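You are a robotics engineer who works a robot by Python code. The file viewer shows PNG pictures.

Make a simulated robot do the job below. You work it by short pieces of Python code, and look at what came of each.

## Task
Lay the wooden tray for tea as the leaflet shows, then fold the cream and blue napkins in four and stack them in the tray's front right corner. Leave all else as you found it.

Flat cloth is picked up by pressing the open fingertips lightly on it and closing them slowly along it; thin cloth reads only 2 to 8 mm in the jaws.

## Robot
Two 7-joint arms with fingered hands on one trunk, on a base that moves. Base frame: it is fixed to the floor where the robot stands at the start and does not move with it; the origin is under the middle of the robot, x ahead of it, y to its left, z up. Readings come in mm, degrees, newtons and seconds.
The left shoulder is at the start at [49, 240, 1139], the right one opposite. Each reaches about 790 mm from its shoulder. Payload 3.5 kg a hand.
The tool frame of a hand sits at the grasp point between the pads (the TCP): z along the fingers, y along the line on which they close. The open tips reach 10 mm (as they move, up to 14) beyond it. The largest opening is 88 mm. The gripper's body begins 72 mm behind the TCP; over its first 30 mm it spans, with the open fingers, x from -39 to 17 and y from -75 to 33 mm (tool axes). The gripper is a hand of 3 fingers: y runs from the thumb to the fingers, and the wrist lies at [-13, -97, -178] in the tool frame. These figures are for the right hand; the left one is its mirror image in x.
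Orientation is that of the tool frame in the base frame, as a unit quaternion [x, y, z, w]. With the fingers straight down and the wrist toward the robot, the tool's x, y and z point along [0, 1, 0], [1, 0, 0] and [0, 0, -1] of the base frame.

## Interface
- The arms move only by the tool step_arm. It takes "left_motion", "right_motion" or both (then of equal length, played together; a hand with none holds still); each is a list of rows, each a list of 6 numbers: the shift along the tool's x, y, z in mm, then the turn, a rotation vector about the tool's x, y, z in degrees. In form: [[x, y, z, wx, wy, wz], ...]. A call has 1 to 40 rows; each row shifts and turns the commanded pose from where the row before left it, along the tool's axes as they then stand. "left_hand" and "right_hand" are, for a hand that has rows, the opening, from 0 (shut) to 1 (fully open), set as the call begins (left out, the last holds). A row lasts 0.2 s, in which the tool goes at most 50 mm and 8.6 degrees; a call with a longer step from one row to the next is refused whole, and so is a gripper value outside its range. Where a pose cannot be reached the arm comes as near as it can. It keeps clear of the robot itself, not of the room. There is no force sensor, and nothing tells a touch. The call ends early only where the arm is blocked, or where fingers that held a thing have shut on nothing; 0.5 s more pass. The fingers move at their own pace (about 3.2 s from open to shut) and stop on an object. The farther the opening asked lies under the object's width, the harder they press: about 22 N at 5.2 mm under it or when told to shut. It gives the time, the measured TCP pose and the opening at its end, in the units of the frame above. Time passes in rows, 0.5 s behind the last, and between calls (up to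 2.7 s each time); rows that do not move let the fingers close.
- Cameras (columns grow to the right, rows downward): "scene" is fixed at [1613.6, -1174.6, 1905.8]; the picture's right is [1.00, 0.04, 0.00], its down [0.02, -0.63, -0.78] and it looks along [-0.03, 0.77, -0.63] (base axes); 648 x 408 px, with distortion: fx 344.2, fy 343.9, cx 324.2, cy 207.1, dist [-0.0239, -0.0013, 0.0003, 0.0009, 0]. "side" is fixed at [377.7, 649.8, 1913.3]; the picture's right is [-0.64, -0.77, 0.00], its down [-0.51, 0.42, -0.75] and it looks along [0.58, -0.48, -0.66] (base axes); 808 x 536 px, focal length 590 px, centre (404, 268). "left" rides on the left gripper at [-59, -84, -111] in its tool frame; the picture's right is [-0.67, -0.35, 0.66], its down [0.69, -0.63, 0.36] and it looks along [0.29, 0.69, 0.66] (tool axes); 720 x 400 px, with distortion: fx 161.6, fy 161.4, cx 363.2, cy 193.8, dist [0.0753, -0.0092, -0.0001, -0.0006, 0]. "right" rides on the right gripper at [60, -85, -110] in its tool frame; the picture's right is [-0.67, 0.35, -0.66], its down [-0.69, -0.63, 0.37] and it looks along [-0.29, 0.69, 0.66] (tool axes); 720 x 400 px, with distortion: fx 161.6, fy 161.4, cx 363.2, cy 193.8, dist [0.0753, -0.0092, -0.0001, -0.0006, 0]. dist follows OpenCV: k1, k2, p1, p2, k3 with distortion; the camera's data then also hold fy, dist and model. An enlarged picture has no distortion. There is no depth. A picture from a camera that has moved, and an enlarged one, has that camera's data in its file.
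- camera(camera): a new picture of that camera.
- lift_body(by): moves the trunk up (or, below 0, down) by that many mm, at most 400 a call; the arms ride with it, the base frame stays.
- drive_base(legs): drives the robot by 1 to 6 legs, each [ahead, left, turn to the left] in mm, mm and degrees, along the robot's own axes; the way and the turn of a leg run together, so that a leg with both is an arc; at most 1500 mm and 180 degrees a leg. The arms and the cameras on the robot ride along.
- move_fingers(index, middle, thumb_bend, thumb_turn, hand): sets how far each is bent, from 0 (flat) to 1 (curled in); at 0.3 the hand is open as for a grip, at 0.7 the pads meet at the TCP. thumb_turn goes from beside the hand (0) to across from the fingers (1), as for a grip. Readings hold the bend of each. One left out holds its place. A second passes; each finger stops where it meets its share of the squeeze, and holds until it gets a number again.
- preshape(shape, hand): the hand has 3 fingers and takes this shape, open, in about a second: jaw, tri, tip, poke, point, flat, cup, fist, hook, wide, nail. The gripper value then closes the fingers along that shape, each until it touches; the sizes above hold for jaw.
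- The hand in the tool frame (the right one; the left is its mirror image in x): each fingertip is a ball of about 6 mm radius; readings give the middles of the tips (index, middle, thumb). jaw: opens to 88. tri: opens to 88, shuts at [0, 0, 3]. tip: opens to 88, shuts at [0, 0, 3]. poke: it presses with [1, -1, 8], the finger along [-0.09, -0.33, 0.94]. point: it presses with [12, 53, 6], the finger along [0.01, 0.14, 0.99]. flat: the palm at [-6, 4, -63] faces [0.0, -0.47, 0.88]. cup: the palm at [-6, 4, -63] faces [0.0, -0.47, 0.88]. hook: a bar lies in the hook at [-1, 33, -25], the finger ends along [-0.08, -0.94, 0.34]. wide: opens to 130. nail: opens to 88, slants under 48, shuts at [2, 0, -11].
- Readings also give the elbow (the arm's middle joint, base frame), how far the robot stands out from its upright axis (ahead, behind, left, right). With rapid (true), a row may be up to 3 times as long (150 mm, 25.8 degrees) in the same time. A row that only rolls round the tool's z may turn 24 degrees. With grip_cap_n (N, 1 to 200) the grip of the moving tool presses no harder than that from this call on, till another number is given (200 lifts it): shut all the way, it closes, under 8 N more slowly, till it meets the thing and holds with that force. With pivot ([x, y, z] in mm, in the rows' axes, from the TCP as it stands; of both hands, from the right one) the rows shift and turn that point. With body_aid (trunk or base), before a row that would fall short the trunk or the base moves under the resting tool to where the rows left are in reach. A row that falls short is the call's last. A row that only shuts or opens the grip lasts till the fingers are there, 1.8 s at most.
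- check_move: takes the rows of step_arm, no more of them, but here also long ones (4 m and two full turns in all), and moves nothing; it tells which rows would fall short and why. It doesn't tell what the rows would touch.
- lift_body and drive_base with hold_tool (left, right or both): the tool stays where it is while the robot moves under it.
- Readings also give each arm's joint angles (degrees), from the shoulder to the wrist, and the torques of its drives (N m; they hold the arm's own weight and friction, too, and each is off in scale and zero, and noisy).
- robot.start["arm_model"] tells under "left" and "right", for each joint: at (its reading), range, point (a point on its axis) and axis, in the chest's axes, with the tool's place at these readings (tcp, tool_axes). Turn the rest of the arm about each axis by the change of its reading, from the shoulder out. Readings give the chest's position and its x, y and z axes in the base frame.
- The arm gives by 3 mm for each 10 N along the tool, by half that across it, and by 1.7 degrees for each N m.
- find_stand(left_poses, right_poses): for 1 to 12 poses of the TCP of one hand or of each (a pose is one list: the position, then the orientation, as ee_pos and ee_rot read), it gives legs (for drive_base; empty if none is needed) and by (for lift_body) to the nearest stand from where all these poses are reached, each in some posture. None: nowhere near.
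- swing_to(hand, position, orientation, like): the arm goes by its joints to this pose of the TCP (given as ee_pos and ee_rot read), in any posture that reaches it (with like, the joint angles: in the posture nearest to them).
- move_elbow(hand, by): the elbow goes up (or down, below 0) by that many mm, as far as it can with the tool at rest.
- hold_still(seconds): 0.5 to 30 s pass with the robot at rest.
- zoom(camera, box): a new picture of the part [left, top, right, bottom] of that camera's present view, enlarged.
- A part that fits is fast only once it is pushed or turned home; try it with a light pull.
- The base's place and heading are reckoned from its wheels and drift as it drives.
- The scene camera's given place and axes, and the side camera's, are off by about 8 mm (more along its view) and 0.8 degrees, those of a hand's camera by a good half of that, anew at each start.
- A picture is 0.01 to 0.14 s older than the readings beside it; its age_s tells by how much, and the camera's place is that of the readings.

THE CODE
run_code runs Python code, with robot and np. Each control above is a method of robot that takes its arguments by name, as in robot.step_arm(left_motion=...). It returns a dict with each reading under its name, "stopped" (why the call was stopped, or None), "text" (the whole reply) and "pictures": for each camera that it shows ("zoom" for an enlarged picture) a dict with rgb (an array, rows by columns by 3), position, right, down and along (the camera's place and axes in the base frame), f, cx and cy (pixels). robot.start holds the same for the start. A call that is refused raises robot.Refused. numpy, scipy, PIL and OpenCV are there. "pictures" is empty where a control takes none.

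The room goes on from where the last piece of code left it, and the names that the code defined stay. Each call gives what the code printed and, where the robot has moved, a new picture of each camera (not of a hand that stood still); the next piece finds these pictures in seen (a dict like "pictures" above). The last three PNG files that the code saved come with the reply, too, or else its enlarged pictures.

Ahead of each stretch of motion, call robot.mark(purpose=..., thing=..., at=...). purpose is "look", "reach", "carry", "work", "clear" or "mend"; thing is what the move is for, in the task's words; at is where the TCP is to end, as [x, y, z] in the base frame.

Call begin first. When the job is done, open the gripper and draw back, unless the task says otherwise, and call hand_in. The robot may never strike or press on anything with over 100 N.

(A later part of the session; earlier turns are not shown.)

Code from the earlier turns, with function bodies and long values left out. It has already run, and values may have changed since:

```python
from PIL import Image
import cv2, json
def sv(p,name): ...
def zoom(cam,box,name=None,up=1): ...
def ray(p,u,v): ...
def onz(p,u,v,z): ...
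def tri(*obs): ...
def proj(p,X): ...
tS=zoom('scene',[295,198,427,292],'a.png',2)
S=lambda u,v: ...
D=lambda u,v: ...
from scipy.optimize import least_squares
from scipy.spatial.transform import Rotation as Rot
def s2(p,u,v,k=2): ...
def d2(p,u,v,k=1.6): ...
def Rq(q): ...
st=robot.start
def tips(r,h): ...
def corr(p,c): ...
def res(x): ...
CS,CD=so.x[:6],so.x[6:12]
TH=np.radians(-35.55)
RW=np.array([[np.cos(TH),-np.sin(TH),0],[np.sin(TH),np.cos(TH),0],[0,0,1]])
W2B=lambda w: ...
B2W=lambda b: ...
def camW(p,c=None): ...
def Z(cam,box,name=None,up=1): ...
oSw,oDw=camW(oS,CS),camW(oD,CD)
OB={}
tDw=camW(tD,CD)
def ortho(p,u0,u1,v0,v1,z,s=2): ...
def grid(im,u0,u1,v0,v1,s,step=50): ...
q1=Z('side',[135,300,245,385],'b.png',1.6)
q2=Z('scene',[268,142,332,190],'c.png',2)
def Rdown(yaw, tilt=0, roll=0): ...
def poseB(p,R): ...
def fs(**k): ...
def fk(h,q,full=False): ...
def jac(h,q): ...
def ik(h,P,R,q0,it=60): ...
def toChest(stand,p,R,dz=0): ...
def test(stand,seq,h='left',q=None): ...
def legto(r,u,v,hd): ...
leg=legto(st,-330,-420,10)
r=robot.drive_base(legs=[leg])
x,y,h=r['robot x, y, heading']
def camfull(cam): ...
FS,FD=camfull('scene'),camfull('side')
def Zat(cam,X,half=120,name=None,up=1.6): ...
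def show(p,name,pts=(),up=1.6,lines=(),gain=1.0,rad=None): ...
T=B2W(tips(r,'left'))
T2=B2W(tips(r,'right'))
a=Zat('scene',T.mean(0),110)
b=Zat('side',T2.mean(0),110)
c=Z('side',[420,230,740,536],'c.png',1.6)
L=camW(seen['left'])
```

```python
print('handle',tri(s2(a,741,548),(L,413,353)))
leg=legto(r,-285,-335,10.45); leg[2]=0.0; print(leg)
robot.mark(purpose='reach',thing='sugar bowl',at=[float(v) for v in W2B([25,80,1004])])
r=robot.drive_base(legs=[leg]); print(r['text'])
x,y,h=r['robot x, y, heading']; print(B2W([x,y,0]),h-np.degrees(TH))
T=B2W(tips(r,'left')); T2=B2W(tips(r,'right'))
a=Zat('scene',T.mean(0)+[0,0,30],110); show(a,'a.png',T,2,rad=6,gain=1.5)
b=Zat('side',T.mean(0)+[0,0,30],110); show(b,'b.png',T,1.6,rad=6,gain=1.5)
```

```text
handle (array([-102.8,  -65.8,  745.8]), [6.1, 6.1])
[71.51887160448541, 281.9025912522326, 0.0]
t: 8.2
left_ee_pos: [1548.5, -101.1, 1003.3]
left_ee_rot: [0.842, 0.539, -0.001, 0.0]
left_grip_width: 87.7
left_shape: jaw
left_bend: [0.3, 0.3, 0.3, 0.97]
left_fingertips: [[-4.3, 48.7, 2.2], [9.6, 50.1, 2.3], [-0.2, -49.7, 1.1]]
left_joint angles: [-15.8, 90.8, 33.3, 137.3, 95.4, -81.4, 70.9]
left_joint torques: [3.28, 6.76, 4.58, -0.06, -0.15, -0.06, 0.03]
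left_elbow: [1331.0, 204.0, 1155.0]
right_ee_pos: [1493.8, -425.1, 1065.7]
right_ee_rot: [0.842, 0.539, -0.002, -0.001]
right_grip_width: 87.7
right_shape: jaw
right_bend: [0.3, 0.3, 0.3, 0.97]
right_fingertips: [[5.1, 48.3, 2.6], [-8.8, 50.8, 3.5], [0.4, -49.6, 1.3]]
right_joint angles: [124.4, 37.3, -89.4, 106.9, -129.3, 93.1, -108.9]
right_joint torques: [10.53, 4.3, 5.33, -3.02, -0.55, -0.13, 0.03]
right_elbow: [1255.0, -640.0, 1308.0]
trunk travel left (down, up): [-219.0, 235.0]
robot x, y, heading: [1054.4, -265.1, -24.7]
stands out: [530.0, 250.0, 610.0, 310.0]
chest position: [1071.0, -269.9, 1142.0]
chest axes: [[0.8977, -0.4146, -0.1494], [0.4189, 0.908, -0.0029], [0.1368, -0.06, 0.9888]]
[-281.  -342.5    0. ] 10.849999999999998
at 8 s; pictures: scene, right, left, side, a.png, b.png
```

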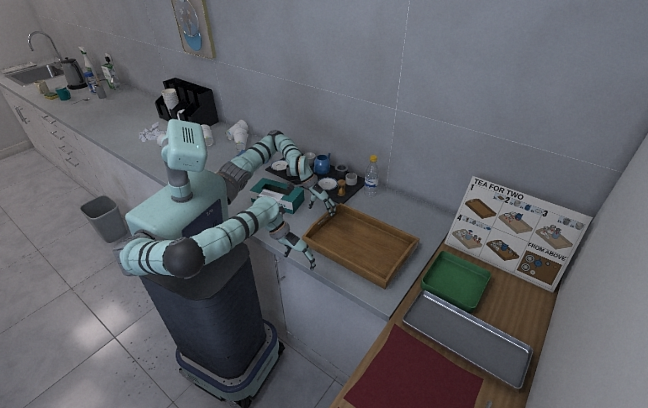

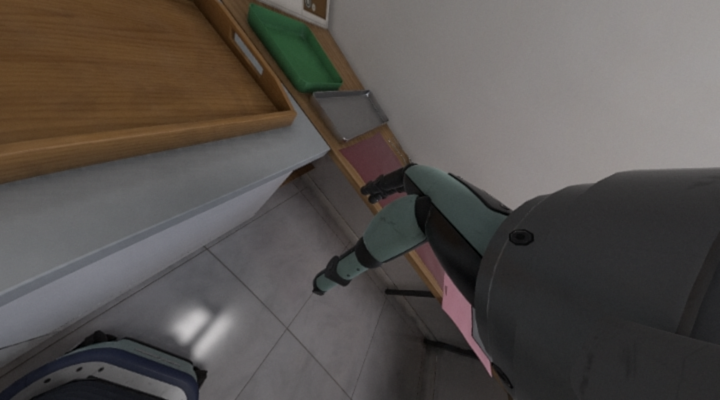

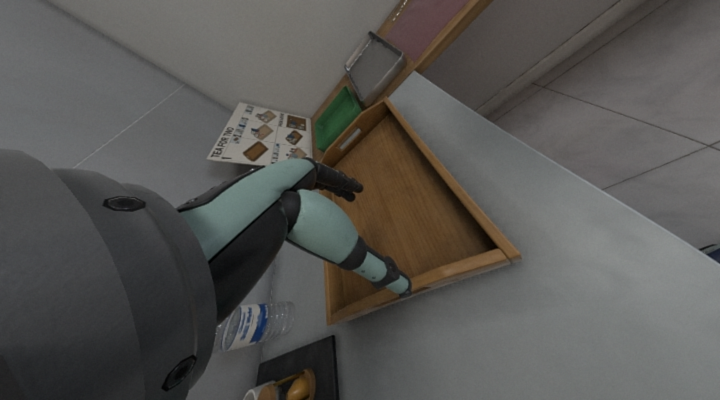

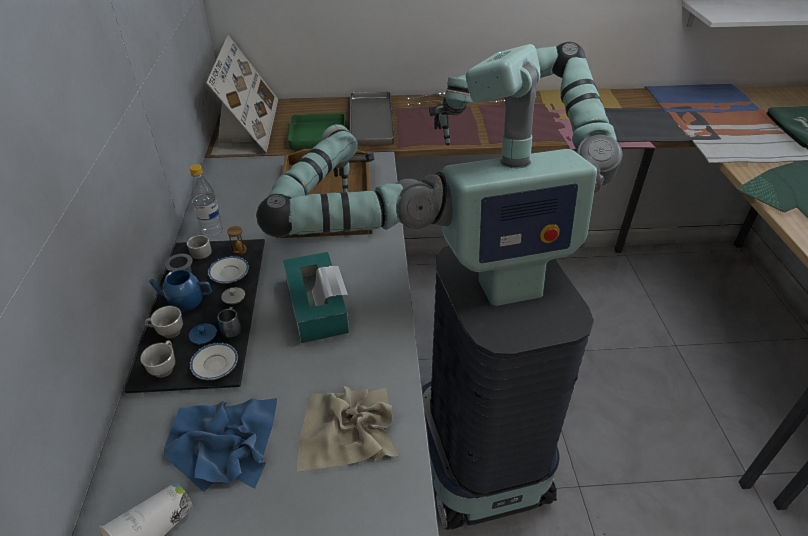

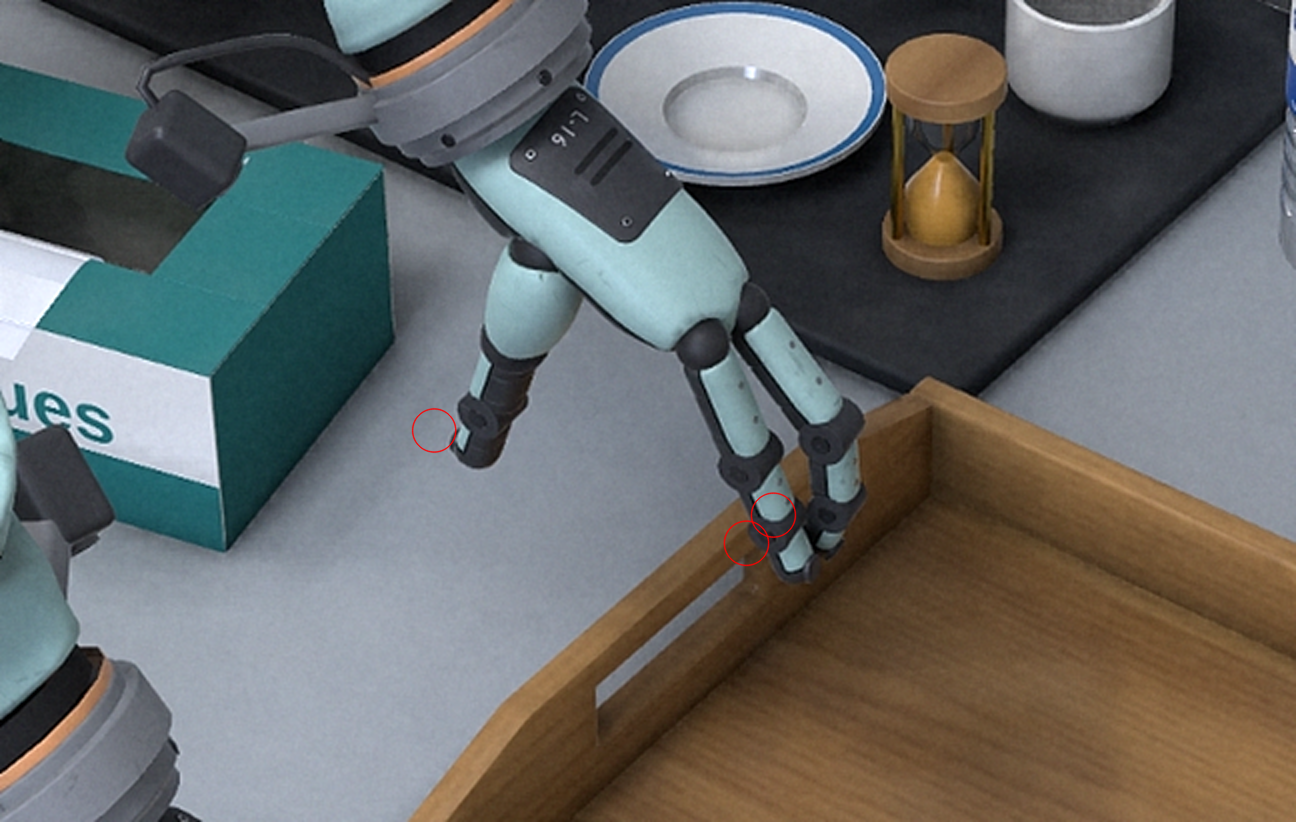

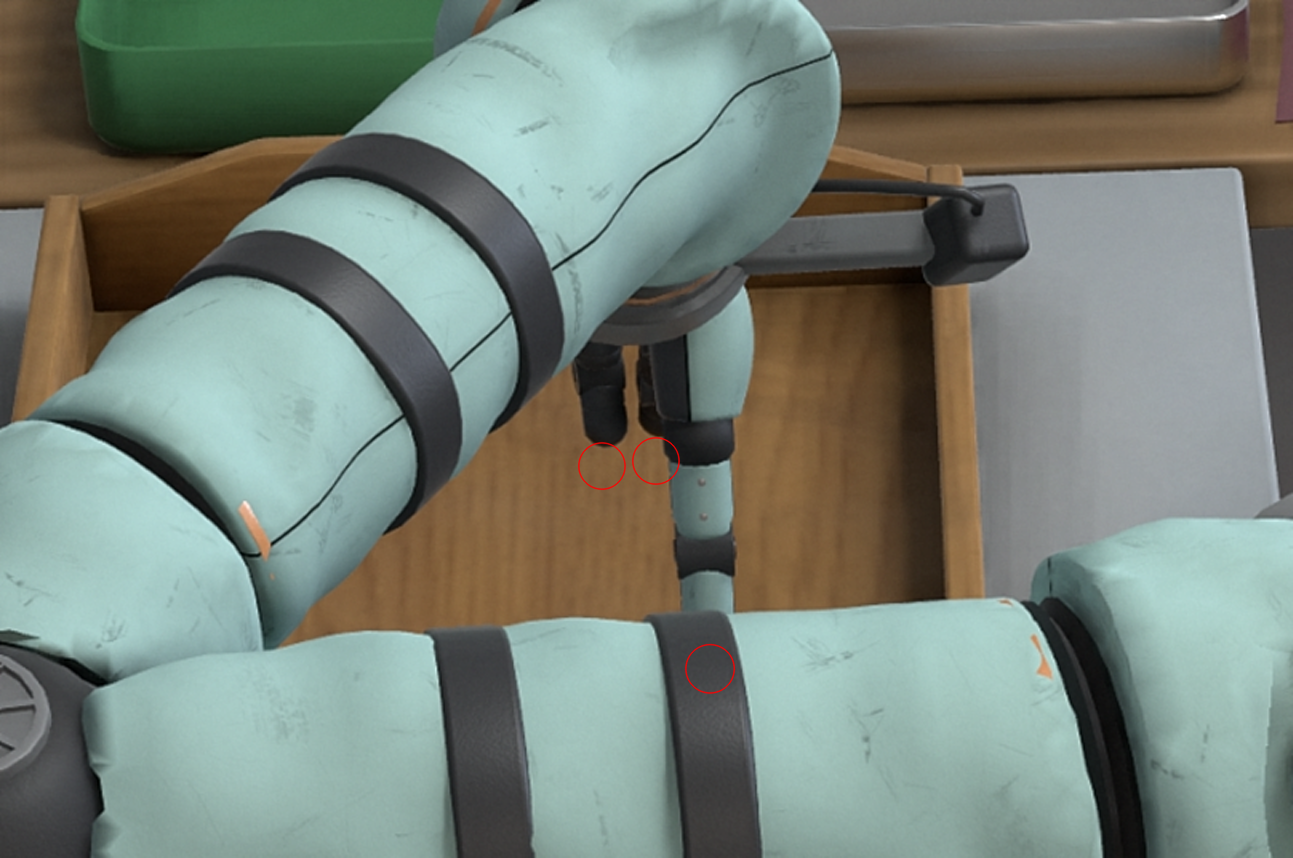

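```python
aL,bL,rL=a,b,r
h1=zoom('left',[300,60,560,340]); show(h1,'a.png',tips(r,'left'),2.2,rad=6,gain=1.5)
h2=zoom('left',[230,280,430,400]); show(h2,'b.png',tips(r,'left'),1.8,rad=6,gain=1.5)
aR=Zat('scene',T2.mean(0)+[0,0,20],100); bR=Zat('side',T2.mean(0)+[0,0,20],100)
i1=show(aR,None,T2,1.3,rad=6,gain=1.5); i2=show(bR,None,T2,1,rad=6,gain=1.5)
Image.fromarray(np.hstack([i1[:530],i2[:530]])).save('c.png'); print(i1.shape,i2.shape,h1['rgb'].shape,h2['rgb'].shape)
```

```text
(534, 842, 3) (536, 808, 3) (399, 720, 3) (399, 720, 3)
at 8 s; pictures: a.png, b.png, c.png
```

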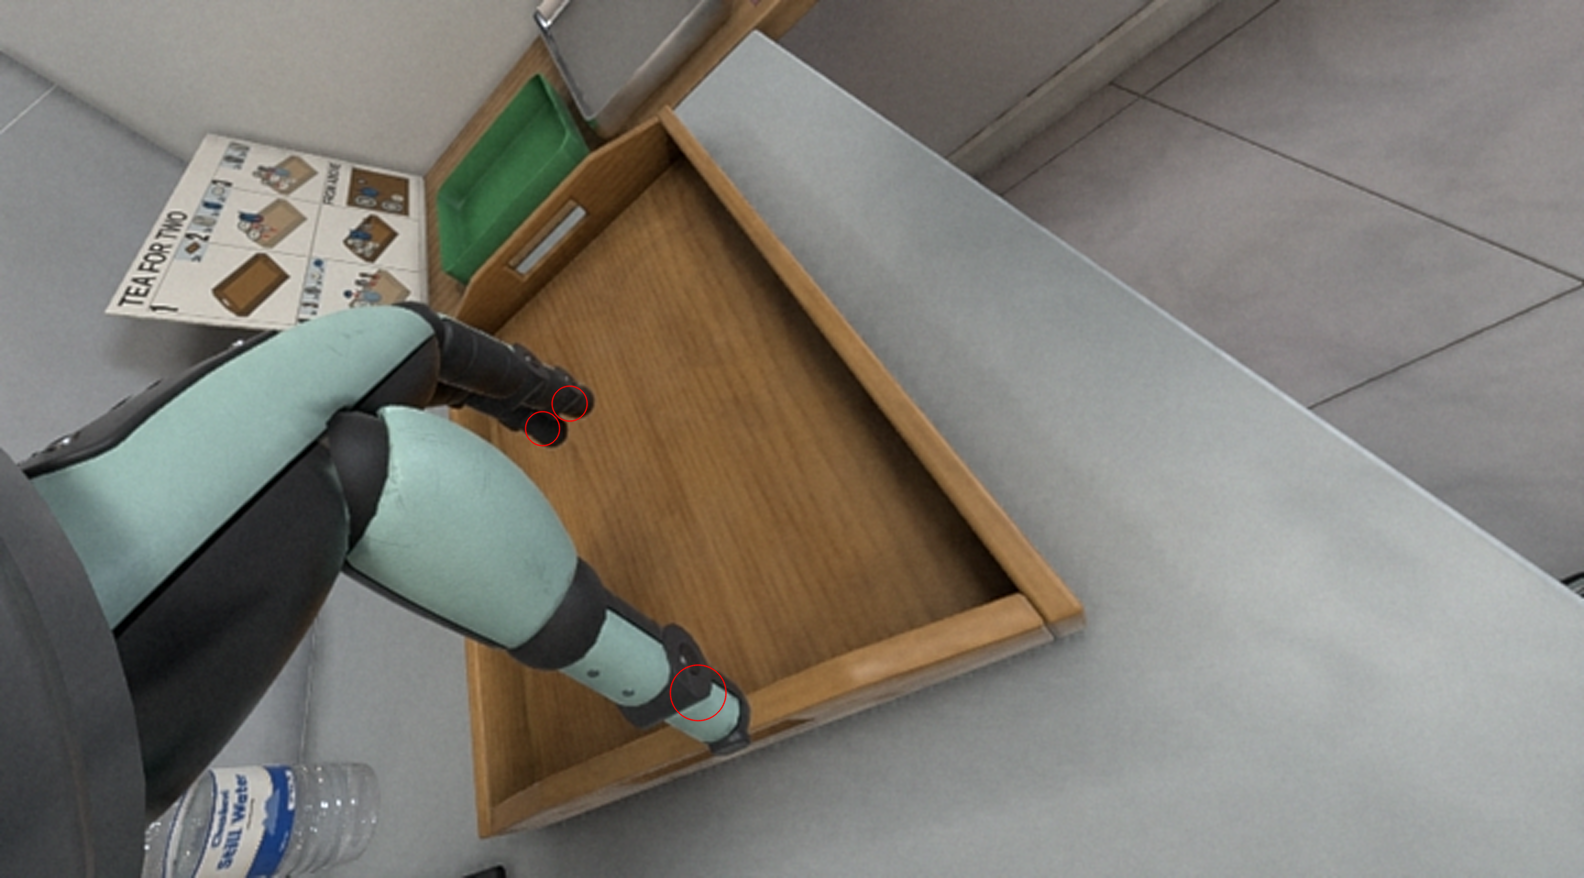

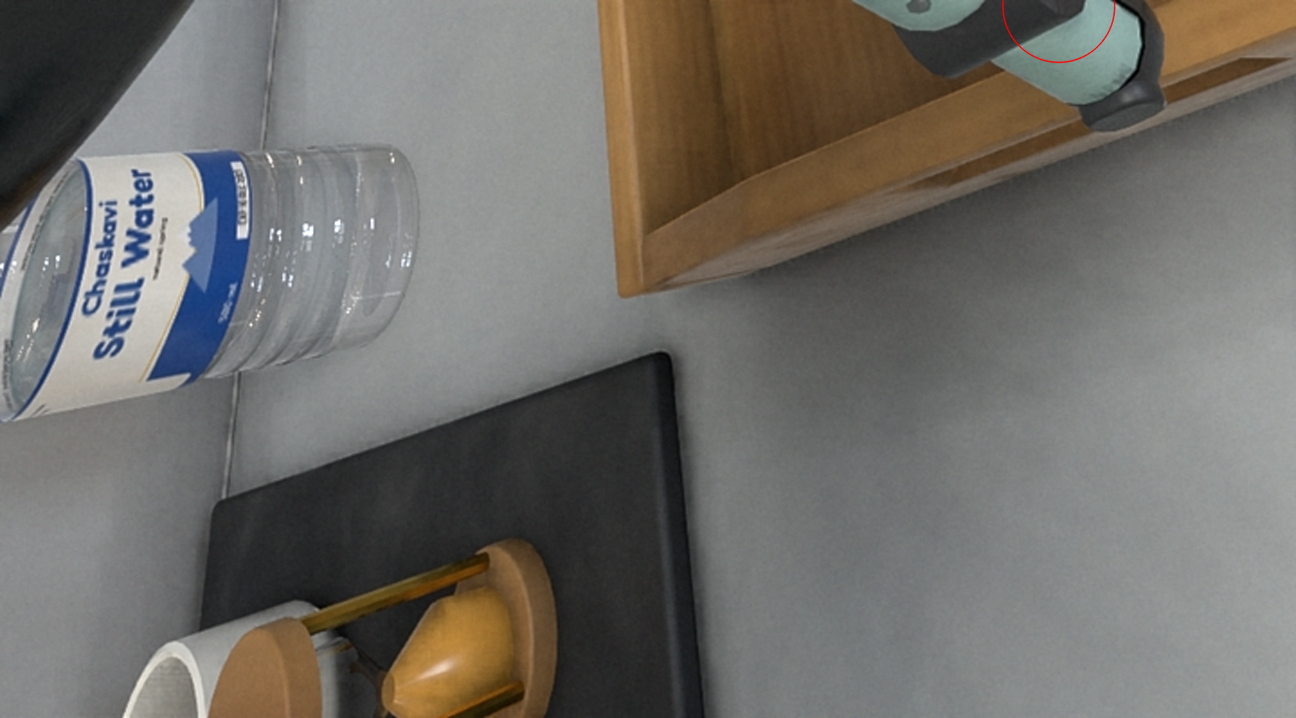

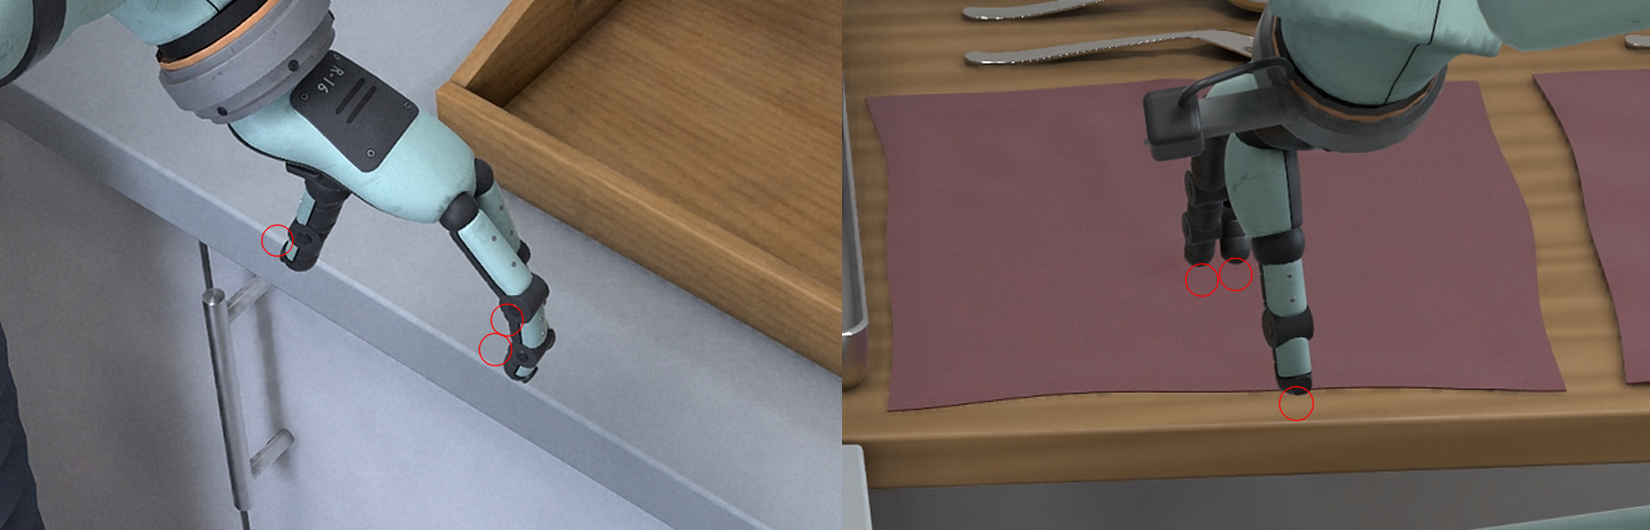

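```python
CAL={'D':np.array([14.,0,0,0]),'left':np.zeros(6),'right':np.zeros(6),'c':np.array([-281,-342.5,0])}
def Rz(a): return Rot.from_euler('z',a,degrees=True).as_matrix()
def t2w(b,D=None):
    D=CAL['D'] if D is None else D
    return (B2W(b)-CAL['c'])@Rz(D[3]).T+CAL['c']+D[:3]
def w2t(w):
    D=CAL['D']; return W2B((np.array(w,float)-CAL['c']-D[:3])@Rz(D[3])+CAL['c'])
def poseW(r,h,D=None):
    D=CAL['D'] if D is None else D
    return t2w(r[h+'_ee_pos'],D), Rz(D[3])@RW.T@Rq(r[h+'_ee_rot'])
def handcam(p,r,h,D=None,m=None):
    D=CAL['D'] if D is None else D; m=CAL[h] if m is None else m
    Rt=Rq(r[h+'_ee_rot']); Rw=Rz(D[3])@RW.T; q=dict(p)
    Rm=Rt@Rot.from_rotvec(np.radians(m[3:])).as_matrix()@Rt.T
    q['position']=t2w(np.array(p['position'])+Rt@m[:3],D)
    for k in('right','down','along'): q[k]=Rw@Rm@np.array(p[k])
    return q
tl=tips(rL,'left');tr=tips(rL,'right')
FO=[(aL,478/2,446/2,tl[2],1.),(aL,794/2,562/2,tl[0],1.),(bL,604/1.6,422/1.6,tl[1],1.),
    (aR,299/1.3,255/1.3,tr[2],2.5),(aR,520/1.3,366/1.3,tr[1],2.5),(bR,357,250,tr[0],2.5),(bR,394,249,tr[1],2.5),(bR,452,377,tr[2],2.5)]
HO=[('left',h1,rL,u/2.2,v/2.2,np.array(X),1.5) for (u,v),X in[((1084,611),(0,0,897.2)),((479,838),(0,278.1,897.2)),((667,105),(398.1,0,897.2)),((756,30),(468.8,-88.8,852))]]
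HO+=[('left',h2,rL,u/1.8,v/1.8,np.array(X),1.5) for (u,v),X in[((660,354),(-7.6,310.9,858.6)),((214,504),(-6,561,858.6))]]
HT=[('left',h1,rL,576/2.2,402/2.2,0,.6),('left',h1,rL,548/2.2,430/2.2,1,.6),('left',h1,rL,722/2.2,720/2.2,2,1.)]
def perr(p,u,v,X):
    o,d=ray(p,u,v); e=(X-o)-d*((X-o)@d); return e
def calib(fix=(),verbose=True):
    def res(x,pr=False):
        D=x[:4]; M={'left':x[4:10],'right':x[10:16]}; r=[D[2]/4,D[3]/1.]
        for m in M.values(): r+=list(m[:3]/4)+list(m[3:]/.5)
        for p,u,v,B,s in FO:
            e=perr(p,u,v,t2w(B,D)); r+=list(e/s); 
            if pr: print('F',e)
        for h,p,rr,u,v,X,s in HO:
            e=perr(handcam(p,rr,h,D,M[h]),u,v,X); r+=list(e/s)
            if pr: print('H',X,e)
        for h,p,rr,u,v,i,s in HT:
            rr0=handcam(p,rr,h,D,M[h]); e=perr(rr0,u,v,t2w(tips(rr,h)[i],D)); r+=list(e/s)
            if pr: print('T',e)
        return np.array(r)
    so=least_squares(res,np.r_[CAL['D'],CAL['left'],CAL['right']]); x=so.x
    if verbose: res(x,True)
    CAL['D'],CAL['left'],CAL['right']=x[:4],x[4:10],x[10:16]; print(so.cost,{k:v.round(2).tolist() for k,v in CAL.items()})
calib()
```

```text
F [0.2 0.3 0.1]
F [-0.2  0.1  0.2]
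F [-0.  -0.2 -0.1]
F [0.6 1.  0.2]
F [0.4 0.5 0.1]
F [-0.9 -1.2 -1.4]
F [-0.  0. -0.]
F [ 0.  -0.1  0.1]
H [  0.    0.  897.2] [-0.8 -1.5 -0. ]
H [  0.  278.1 897.2] [-2.2  0.7  0.5]
H [398.1   0.  897.2] [-0.1  0.2 -0.2]
H [468.8 -88.8 852. ] [0.5 1.2 0.4]
H [ -7.6 310.9 858.6] [1.  0.9 1.2]
H [ -6.  561.  858.6] [ 1.8 -0.6 -1.2]
T [-0.3  0.1 -0.3]
T [ 0.1 -0.1  0. ]
T [0.9 0.  0.2]
8.666614912839428 {'D': [13.39, 1.92, 2.69, -0.43], 'left': [4.69, 6.4, 4.16, -0.29, -0.15, 0.13], 'right': [-0.0, -0.0, 0.0, 0.0, 0.0, -0.0], 'c': [-281.0, -342.5, 0.0]}
at 8 s; pictures: none, as the robot has not moved
```

```python
def circ(c,r,z=None,n=60):
    t=np.linspace(0,2*np.pi,n+1); z=c[2] if z is None else z
    return np.stack([c[0]+r*np.cos(t),c[1]+r*np.sin(t),np.full(n+1,z)],1)
RAD={'cupA':34,'cupB':34,'pot':29,'strainer':34,'sugar':28,'timer':20,'sauR':52,'sauL':52,'jug':22,'wknob':7.5,'wlid':29,'bknob':7.5,'blid':33}
LS=[circ(OB[k],RAD[k]) for k in RAD]+[circ(OB['pot'],42,875),circ(OB['pot'],42,915),circ(OB['sugar'],28,862),circ(OB['strainer'],24,862),circ(OB['cupA'],22,859),circ(OB['cupA'],32,885),circ(OB['timer'],20,860),circ(OB['jug'],24,862),circ(OB['sauR'],24,868)]
show(oSw,'a.png',lines=LS,up=2.2,gain=1.4); show(oDw,'b.png',lines=LS,up=1.8,gain=1.4)
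print('cupA handle',tri(s2(q2,592,204),d2(q1,430,420)),'jug handle',tri(s2(q2,563,470),d2(q1,1060,76)),'cupB h',tri(s2(q2,898,199),d2(q1,210,203)))
print('pot handle',tri(s2(oSw,613,317),d2(oDw,706,316)))
```

```text
cupA handle (array([-435.5,  471.9,  912. ]), [0.4, 0.4]) jug handle (array([-338. ,  346.2,  913.8]), [0.3, 0.3]) cupB h (array([-361. ,  539.2,  908.6]), [0.2, 0.2])
pot handle (array([-259.4,  412.5,  925.5]), [0.4, 0.4])
at 8 s; pictures: a.png, b.png
```

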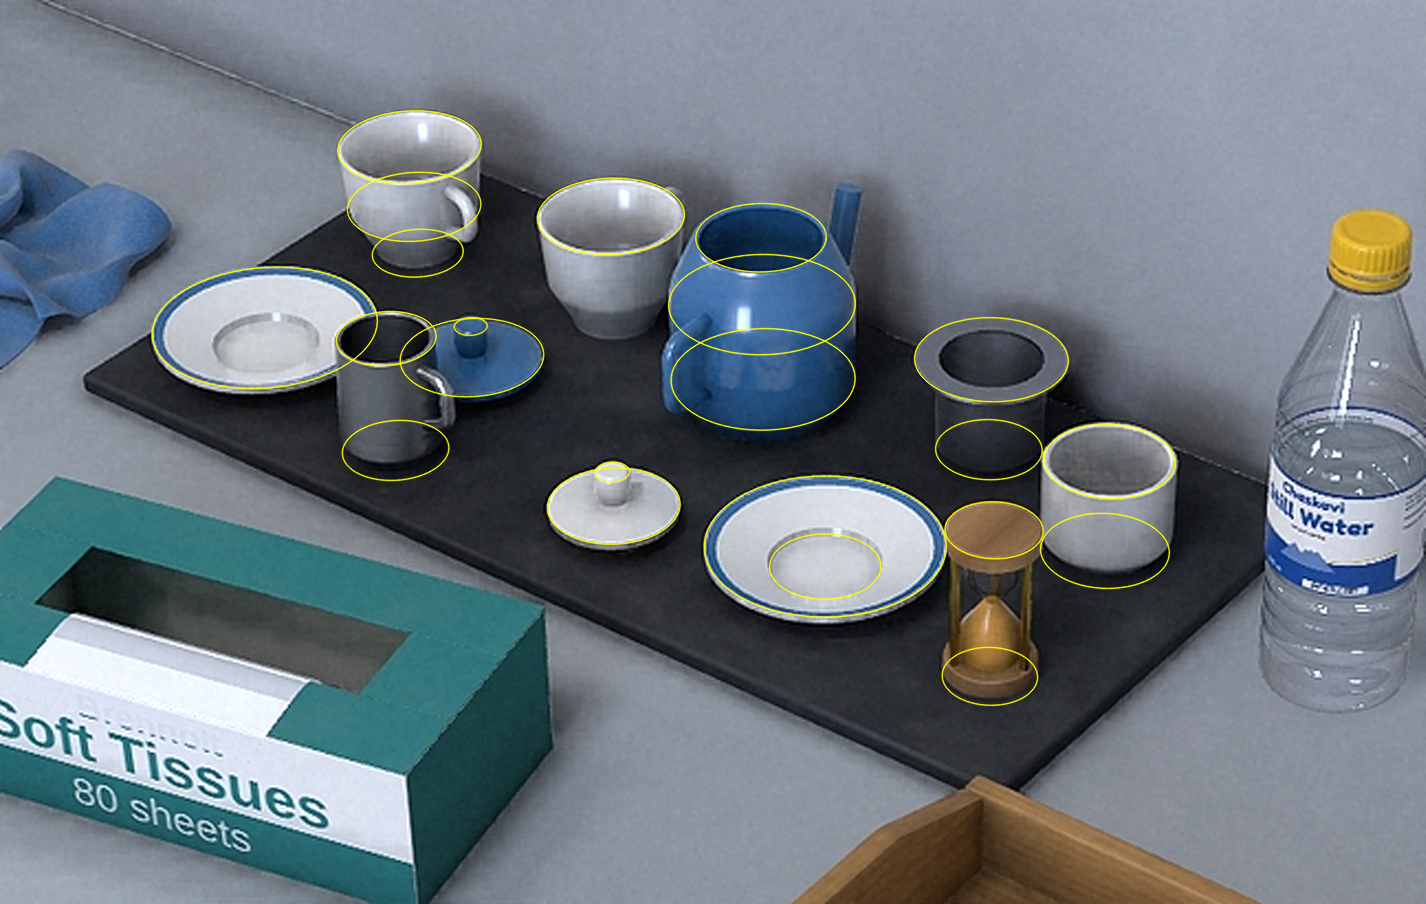

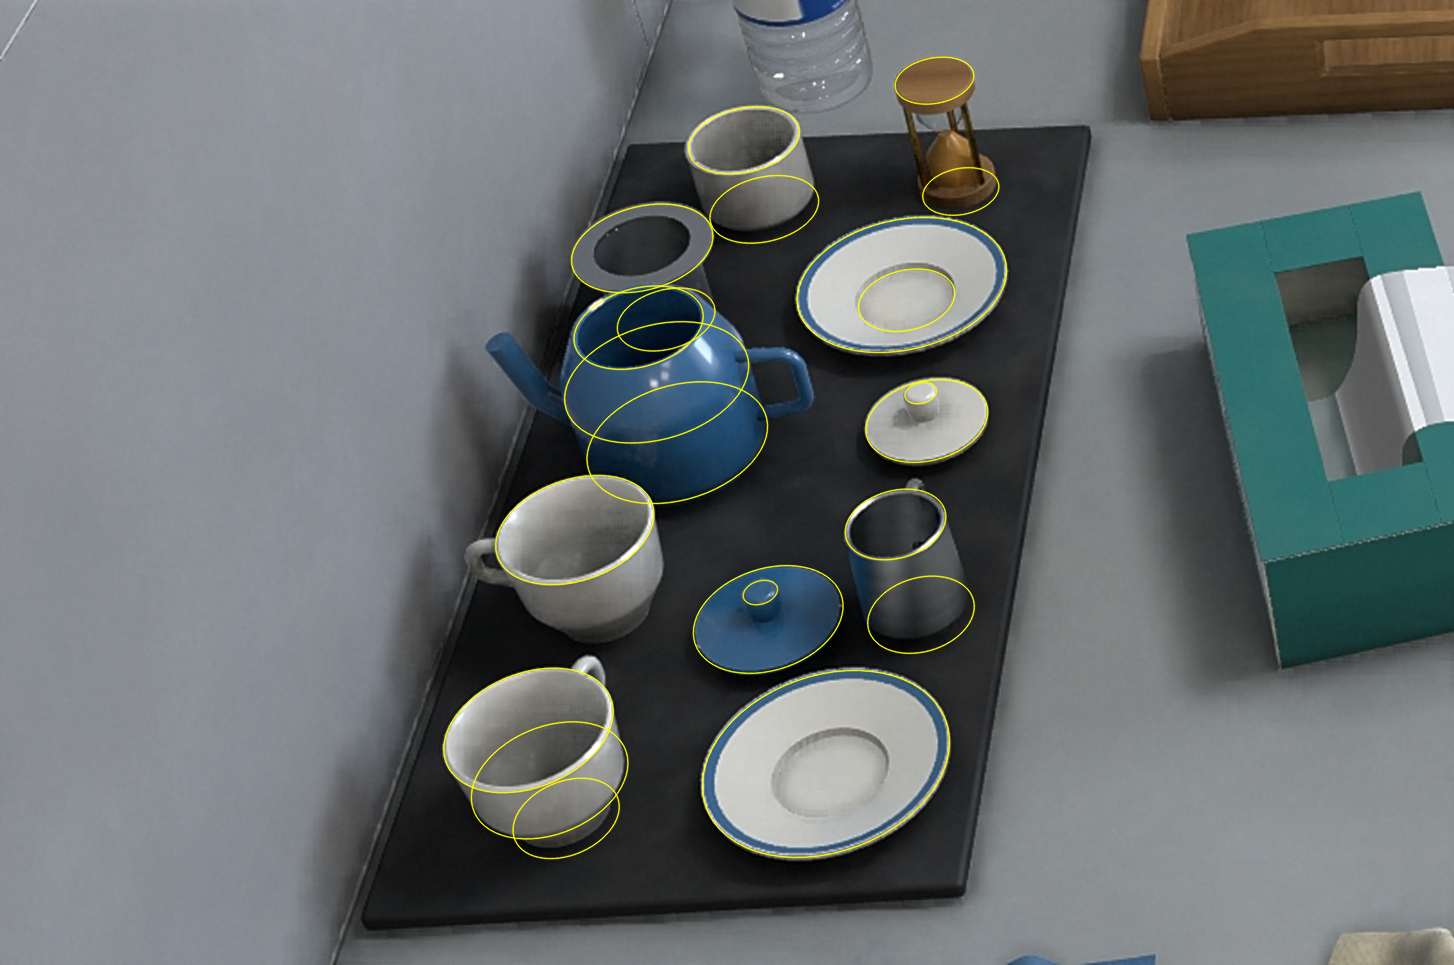

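```python
def onplane(p,u,v,ax,val):
    o,d=ray(p,u,v); return o+d*(val-o[ax])/d[ax]
tSw=camW(tS,CS)
print('tray inner top',onz(tDw,321/1.6,160/1.6,897.2),onz(tSw,469/2,56/2,897.2))
print('floor',onplane(tDw,330/1.6,233/1.6,0,388),onplane(tDw,600/1.6,222/1.6,0,388),onplane(tSw,470/2,106/2,1,268),onplane(tSw,1000/2,352/2,1,268))
print('handle top',onplane(tDw,790/1.6,634/1.6,0,10),onplane(tDw,390/1.6,652/1.6,0,10))
LS=[circ(OB['timer'],20,864),circ(OB['cupA'],21,863),circ(OB['cupB'],21,863),circ(OB['sauR'],24,870),circ(OB['sauL'],24,870),circ(OB['timer'],20,929),circ(OB['strainer'],22,910),circ(OB['strainer'],24,863)]
show(oSw,'a.png',lines=LS,up=2.2,gain=1.6)
from scipy.spatial.transform import Slerp
def path(P0,R0,wps,v=40,w=7,blend=30):
    """wps: list of (pos,R or None,[speed mm/row]); returns row poses along a corner-rounded path"""
    Ps=[np.array(P0,float)];Rs=[R0];Vs=[]
    for wp in wps:
        Ps.append(np.array(wp[0],float)); Rs.append(wp[1] if len(wp)>1 and wp[1] is not None else Rs[-1]); Vs.append(wp[2] if len(wp)>2 else v)
    ts=[0]
    for i in range(len(wps)):
        d=np.linalg.norm(Ps[i+1]-Ps[i]); a=np.degrees(Rot.from_matrix(Rs[i+1]@Rs[i].T).magnitude())
        ts.append(ts[-1]+max(d/Vs[i],a/w,1e-3))
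    return ts,Ps,Rs
def sample(ts,Ps,Rs,n=None,sm=1.0):
    T=ts[-1]; sl=Slerp(ts,Rot.from_matrix(np.array(Rs))); Ps=np.array(Ps)
    n=int(np.ceil(T+2*sm)) if n is None else n
    out=[]; off=np.linspace(-sm,sm,9); wt=1-np.abs(off)/(sm*1.25+1e-9); wt/=wt.sum()
    for k in range(1,n+1):
        t=np.clip(-sm+(T+2*sm)*k/n+off,0,T)
        P=np.stack([np.interp(t,ts,Ps[:,j]) for j in range(3)],1)
        out.append((wt@P,sl(t).mean(weights=wt).as_matrix()))
    return out
def rows(P,R,poses):
    out=[]
    for p,r_ in poses:
        out.append([float(x) for x in np.r_[R.T@(p-P),np.degrees(Rot.from_matrix(R.T@r_).as_rotvec())]]); P,R=p,r_
    return out
def brief(r,hs=('left',)):
    s='t %.1f stopped %s'%(r['t'],r['stopped'])
    for h in hs:
        P,R=poseW(r,h); s+='\n %s P %s yaw %.1f z %s grip %.1f q %s elb %s tq %s'%(h,P,np.degrees(np.arctan2(R[1,1],R[0,1])),R[:,2].round(2).tolist(),r[h+'_grip_width'],np.round(r[h+'_joint angles']).astype(int).tolist(),t2w(r[h+'_elbow']).round(),np.round(r[h+'_joint torques'],1).tolist())
    print(s)
def plan(h,wps,v=40,w=7,sm=1.0,n=None):
    P,R=poseW(r,h); return rows(P,R,sample(*path(P,R,wps,v,w),n=n,sm=sm))
def go(h,wps,grip=None,v=40,w=7,sm=1.0,check=True,quiet=False,**k):
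    global r
    rw=plan(h,wps,v,w,sm)
    if check:
        c=robot.check_move(**{h+'_motion':rw[:40]})
        if not chk_ok(c): print('CHECK',c['text']); raise RuntimeError('check')
    for i in range(0,len(rw),40):
        a={h+'_motion':rw[i:i+40]}
        if grip is not None: a[h+'_hand']=float(grip)
        r=robot.step_arm(**a,**k)
        if r['stopped']: break
    if not quiet or r['stopped']: brief(r,(h,))
    if r['stopped']: raise RuntimeError(r['stopped'])
    return r
def mark(purpose,thing,P): robot.mark(purpose=purpose,thing=thing,at=[float(x) for x in w2t(P)])
sg=OB['sugar']
rw=plan('left',[((-40,330,1000),Rdown(60)),((sg[0],sg[1],960),Rdown(80))]); print(len(rw))
c=robot.check_move(left_motion=rw); print(c)
```

```text
tray inner top [390.4 268.1 897.2] [  7.6 267.7 897.2]
floor [388.  268.4 862.6] [388.  152.  863.1] [  9. 268. 863.] [325.2 268.  864.7]
handle top [ 10.   66.5 914.4] [ 10.  212.1 913.7]
13
{'stopped': None, 'text': 'every row is in reach\nleft fingertips at the last pose, as now bent (base frame): [[1720.0, 319.0, 958.0], [1711.0, 329.0, 957.0], [1647.0, 252.0, 959.0]]', 'every row is in reach': '', 'left fingertips at the last pose, as now bent (base frame)': [[1720.0, 319.0, 958.0], [1711.0, 329.0, 957.0], [1647.0, 252.0, 959.0]], 'pictures': {}}
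at 8 s; pictures: scene, side, a.png
```

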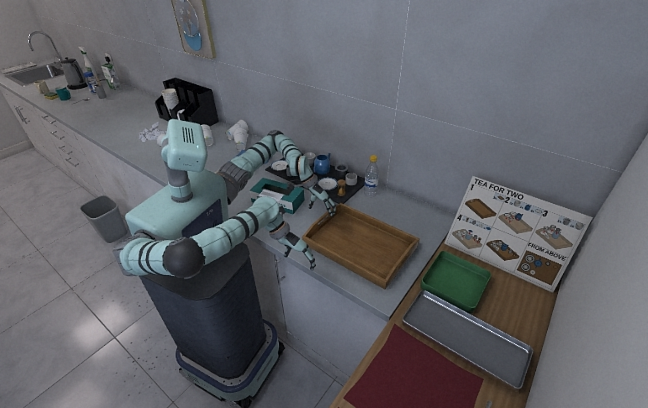

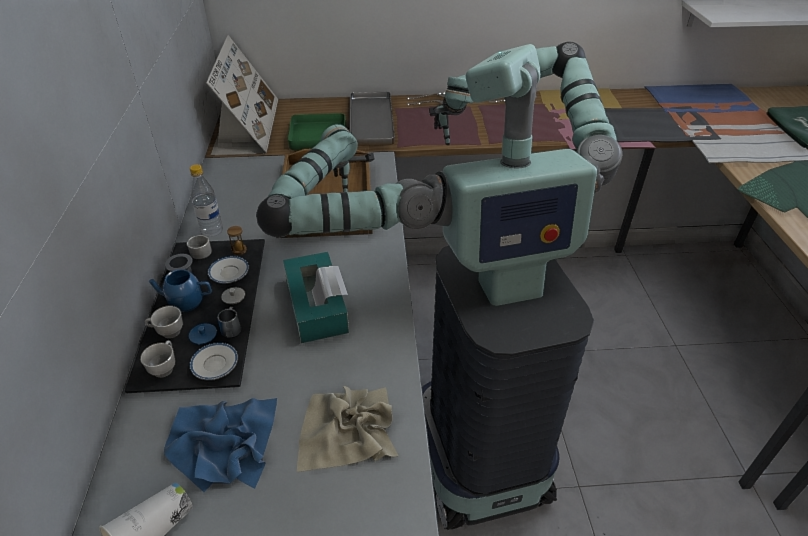

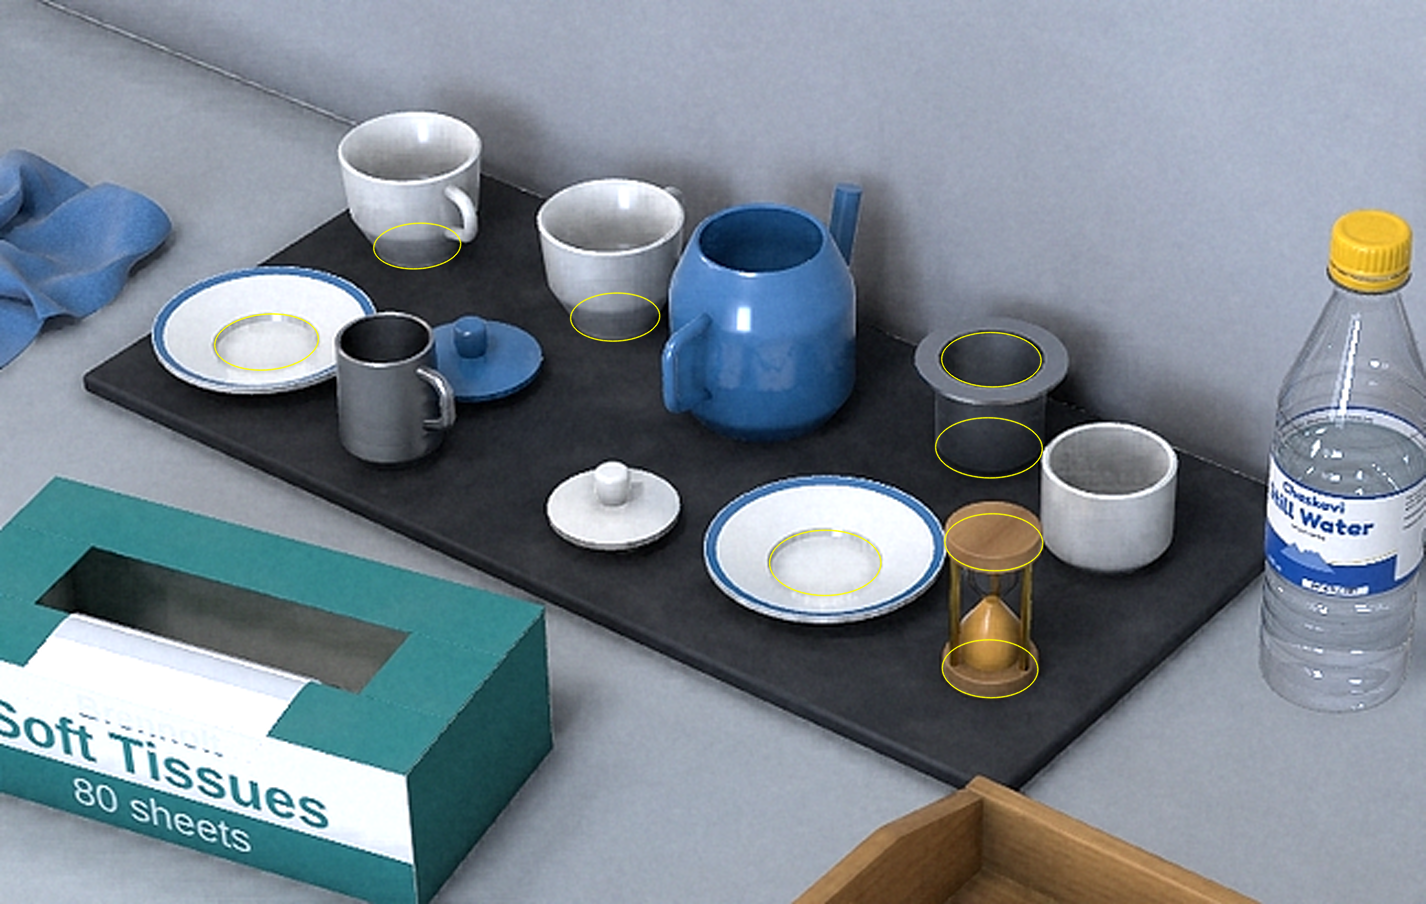

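```python
def chk_ok(c): return c['text'].startswith('every row is in reach')
def tcp_for(c,R,z,ox=1.3,oy=0): 
    p=np.array([c[0],c[1],z],float)-R[:,0]*ox-R[:,1]*oy; return p
R1=Rdown(80); g=tcp_for(sg,R1,896)
mark('reach','sugar bowl',g)
go('left',[((-70,330,1000),Rdown(65)),(g+[0,-8,80],R1),(g+[0,0,40],R1,20)],grip=0.92,v=45)
def look(h='left',lines=(),half=90,ctr=None,hand=True,side=True,box=[230,60,560,340]):
    T=t2w(tips(r,h)); c=T.mean(0) if ctr is None else ctr
    global pa,pb,ph,rh
    pa=Zat('scene',c,half); show(pa,'a.png',T,2,lines,1.5,6)
    if side: pb=Zat('side',c,half); show(pb,'b.png',T,1.6,lines,1.5,6)
    if hand: ph=zoom(h,box); rh=r; show(handcam(ph,r,h),'c.png',T,2,lines,1.5,6)
LS=[circ(OB[k],RAD[k]) for k in RAD]
look(lines=LS)
```

```text
t 12.1 stopped None
 left P [-70.8 472.2 939.1] yaw 79.8 z [-0.01, -0.0, -1.0] grip 80.0 q [-13, 80, 28, 76, 76, -83, 74] elb [-326.  197. 1102.] tq [2.2, 10.4, 5.1, 1.1, -0.1, -0.0, 0.0]
at 12 s; pictures: scene, left, side, a.png, b.png, c.png
```

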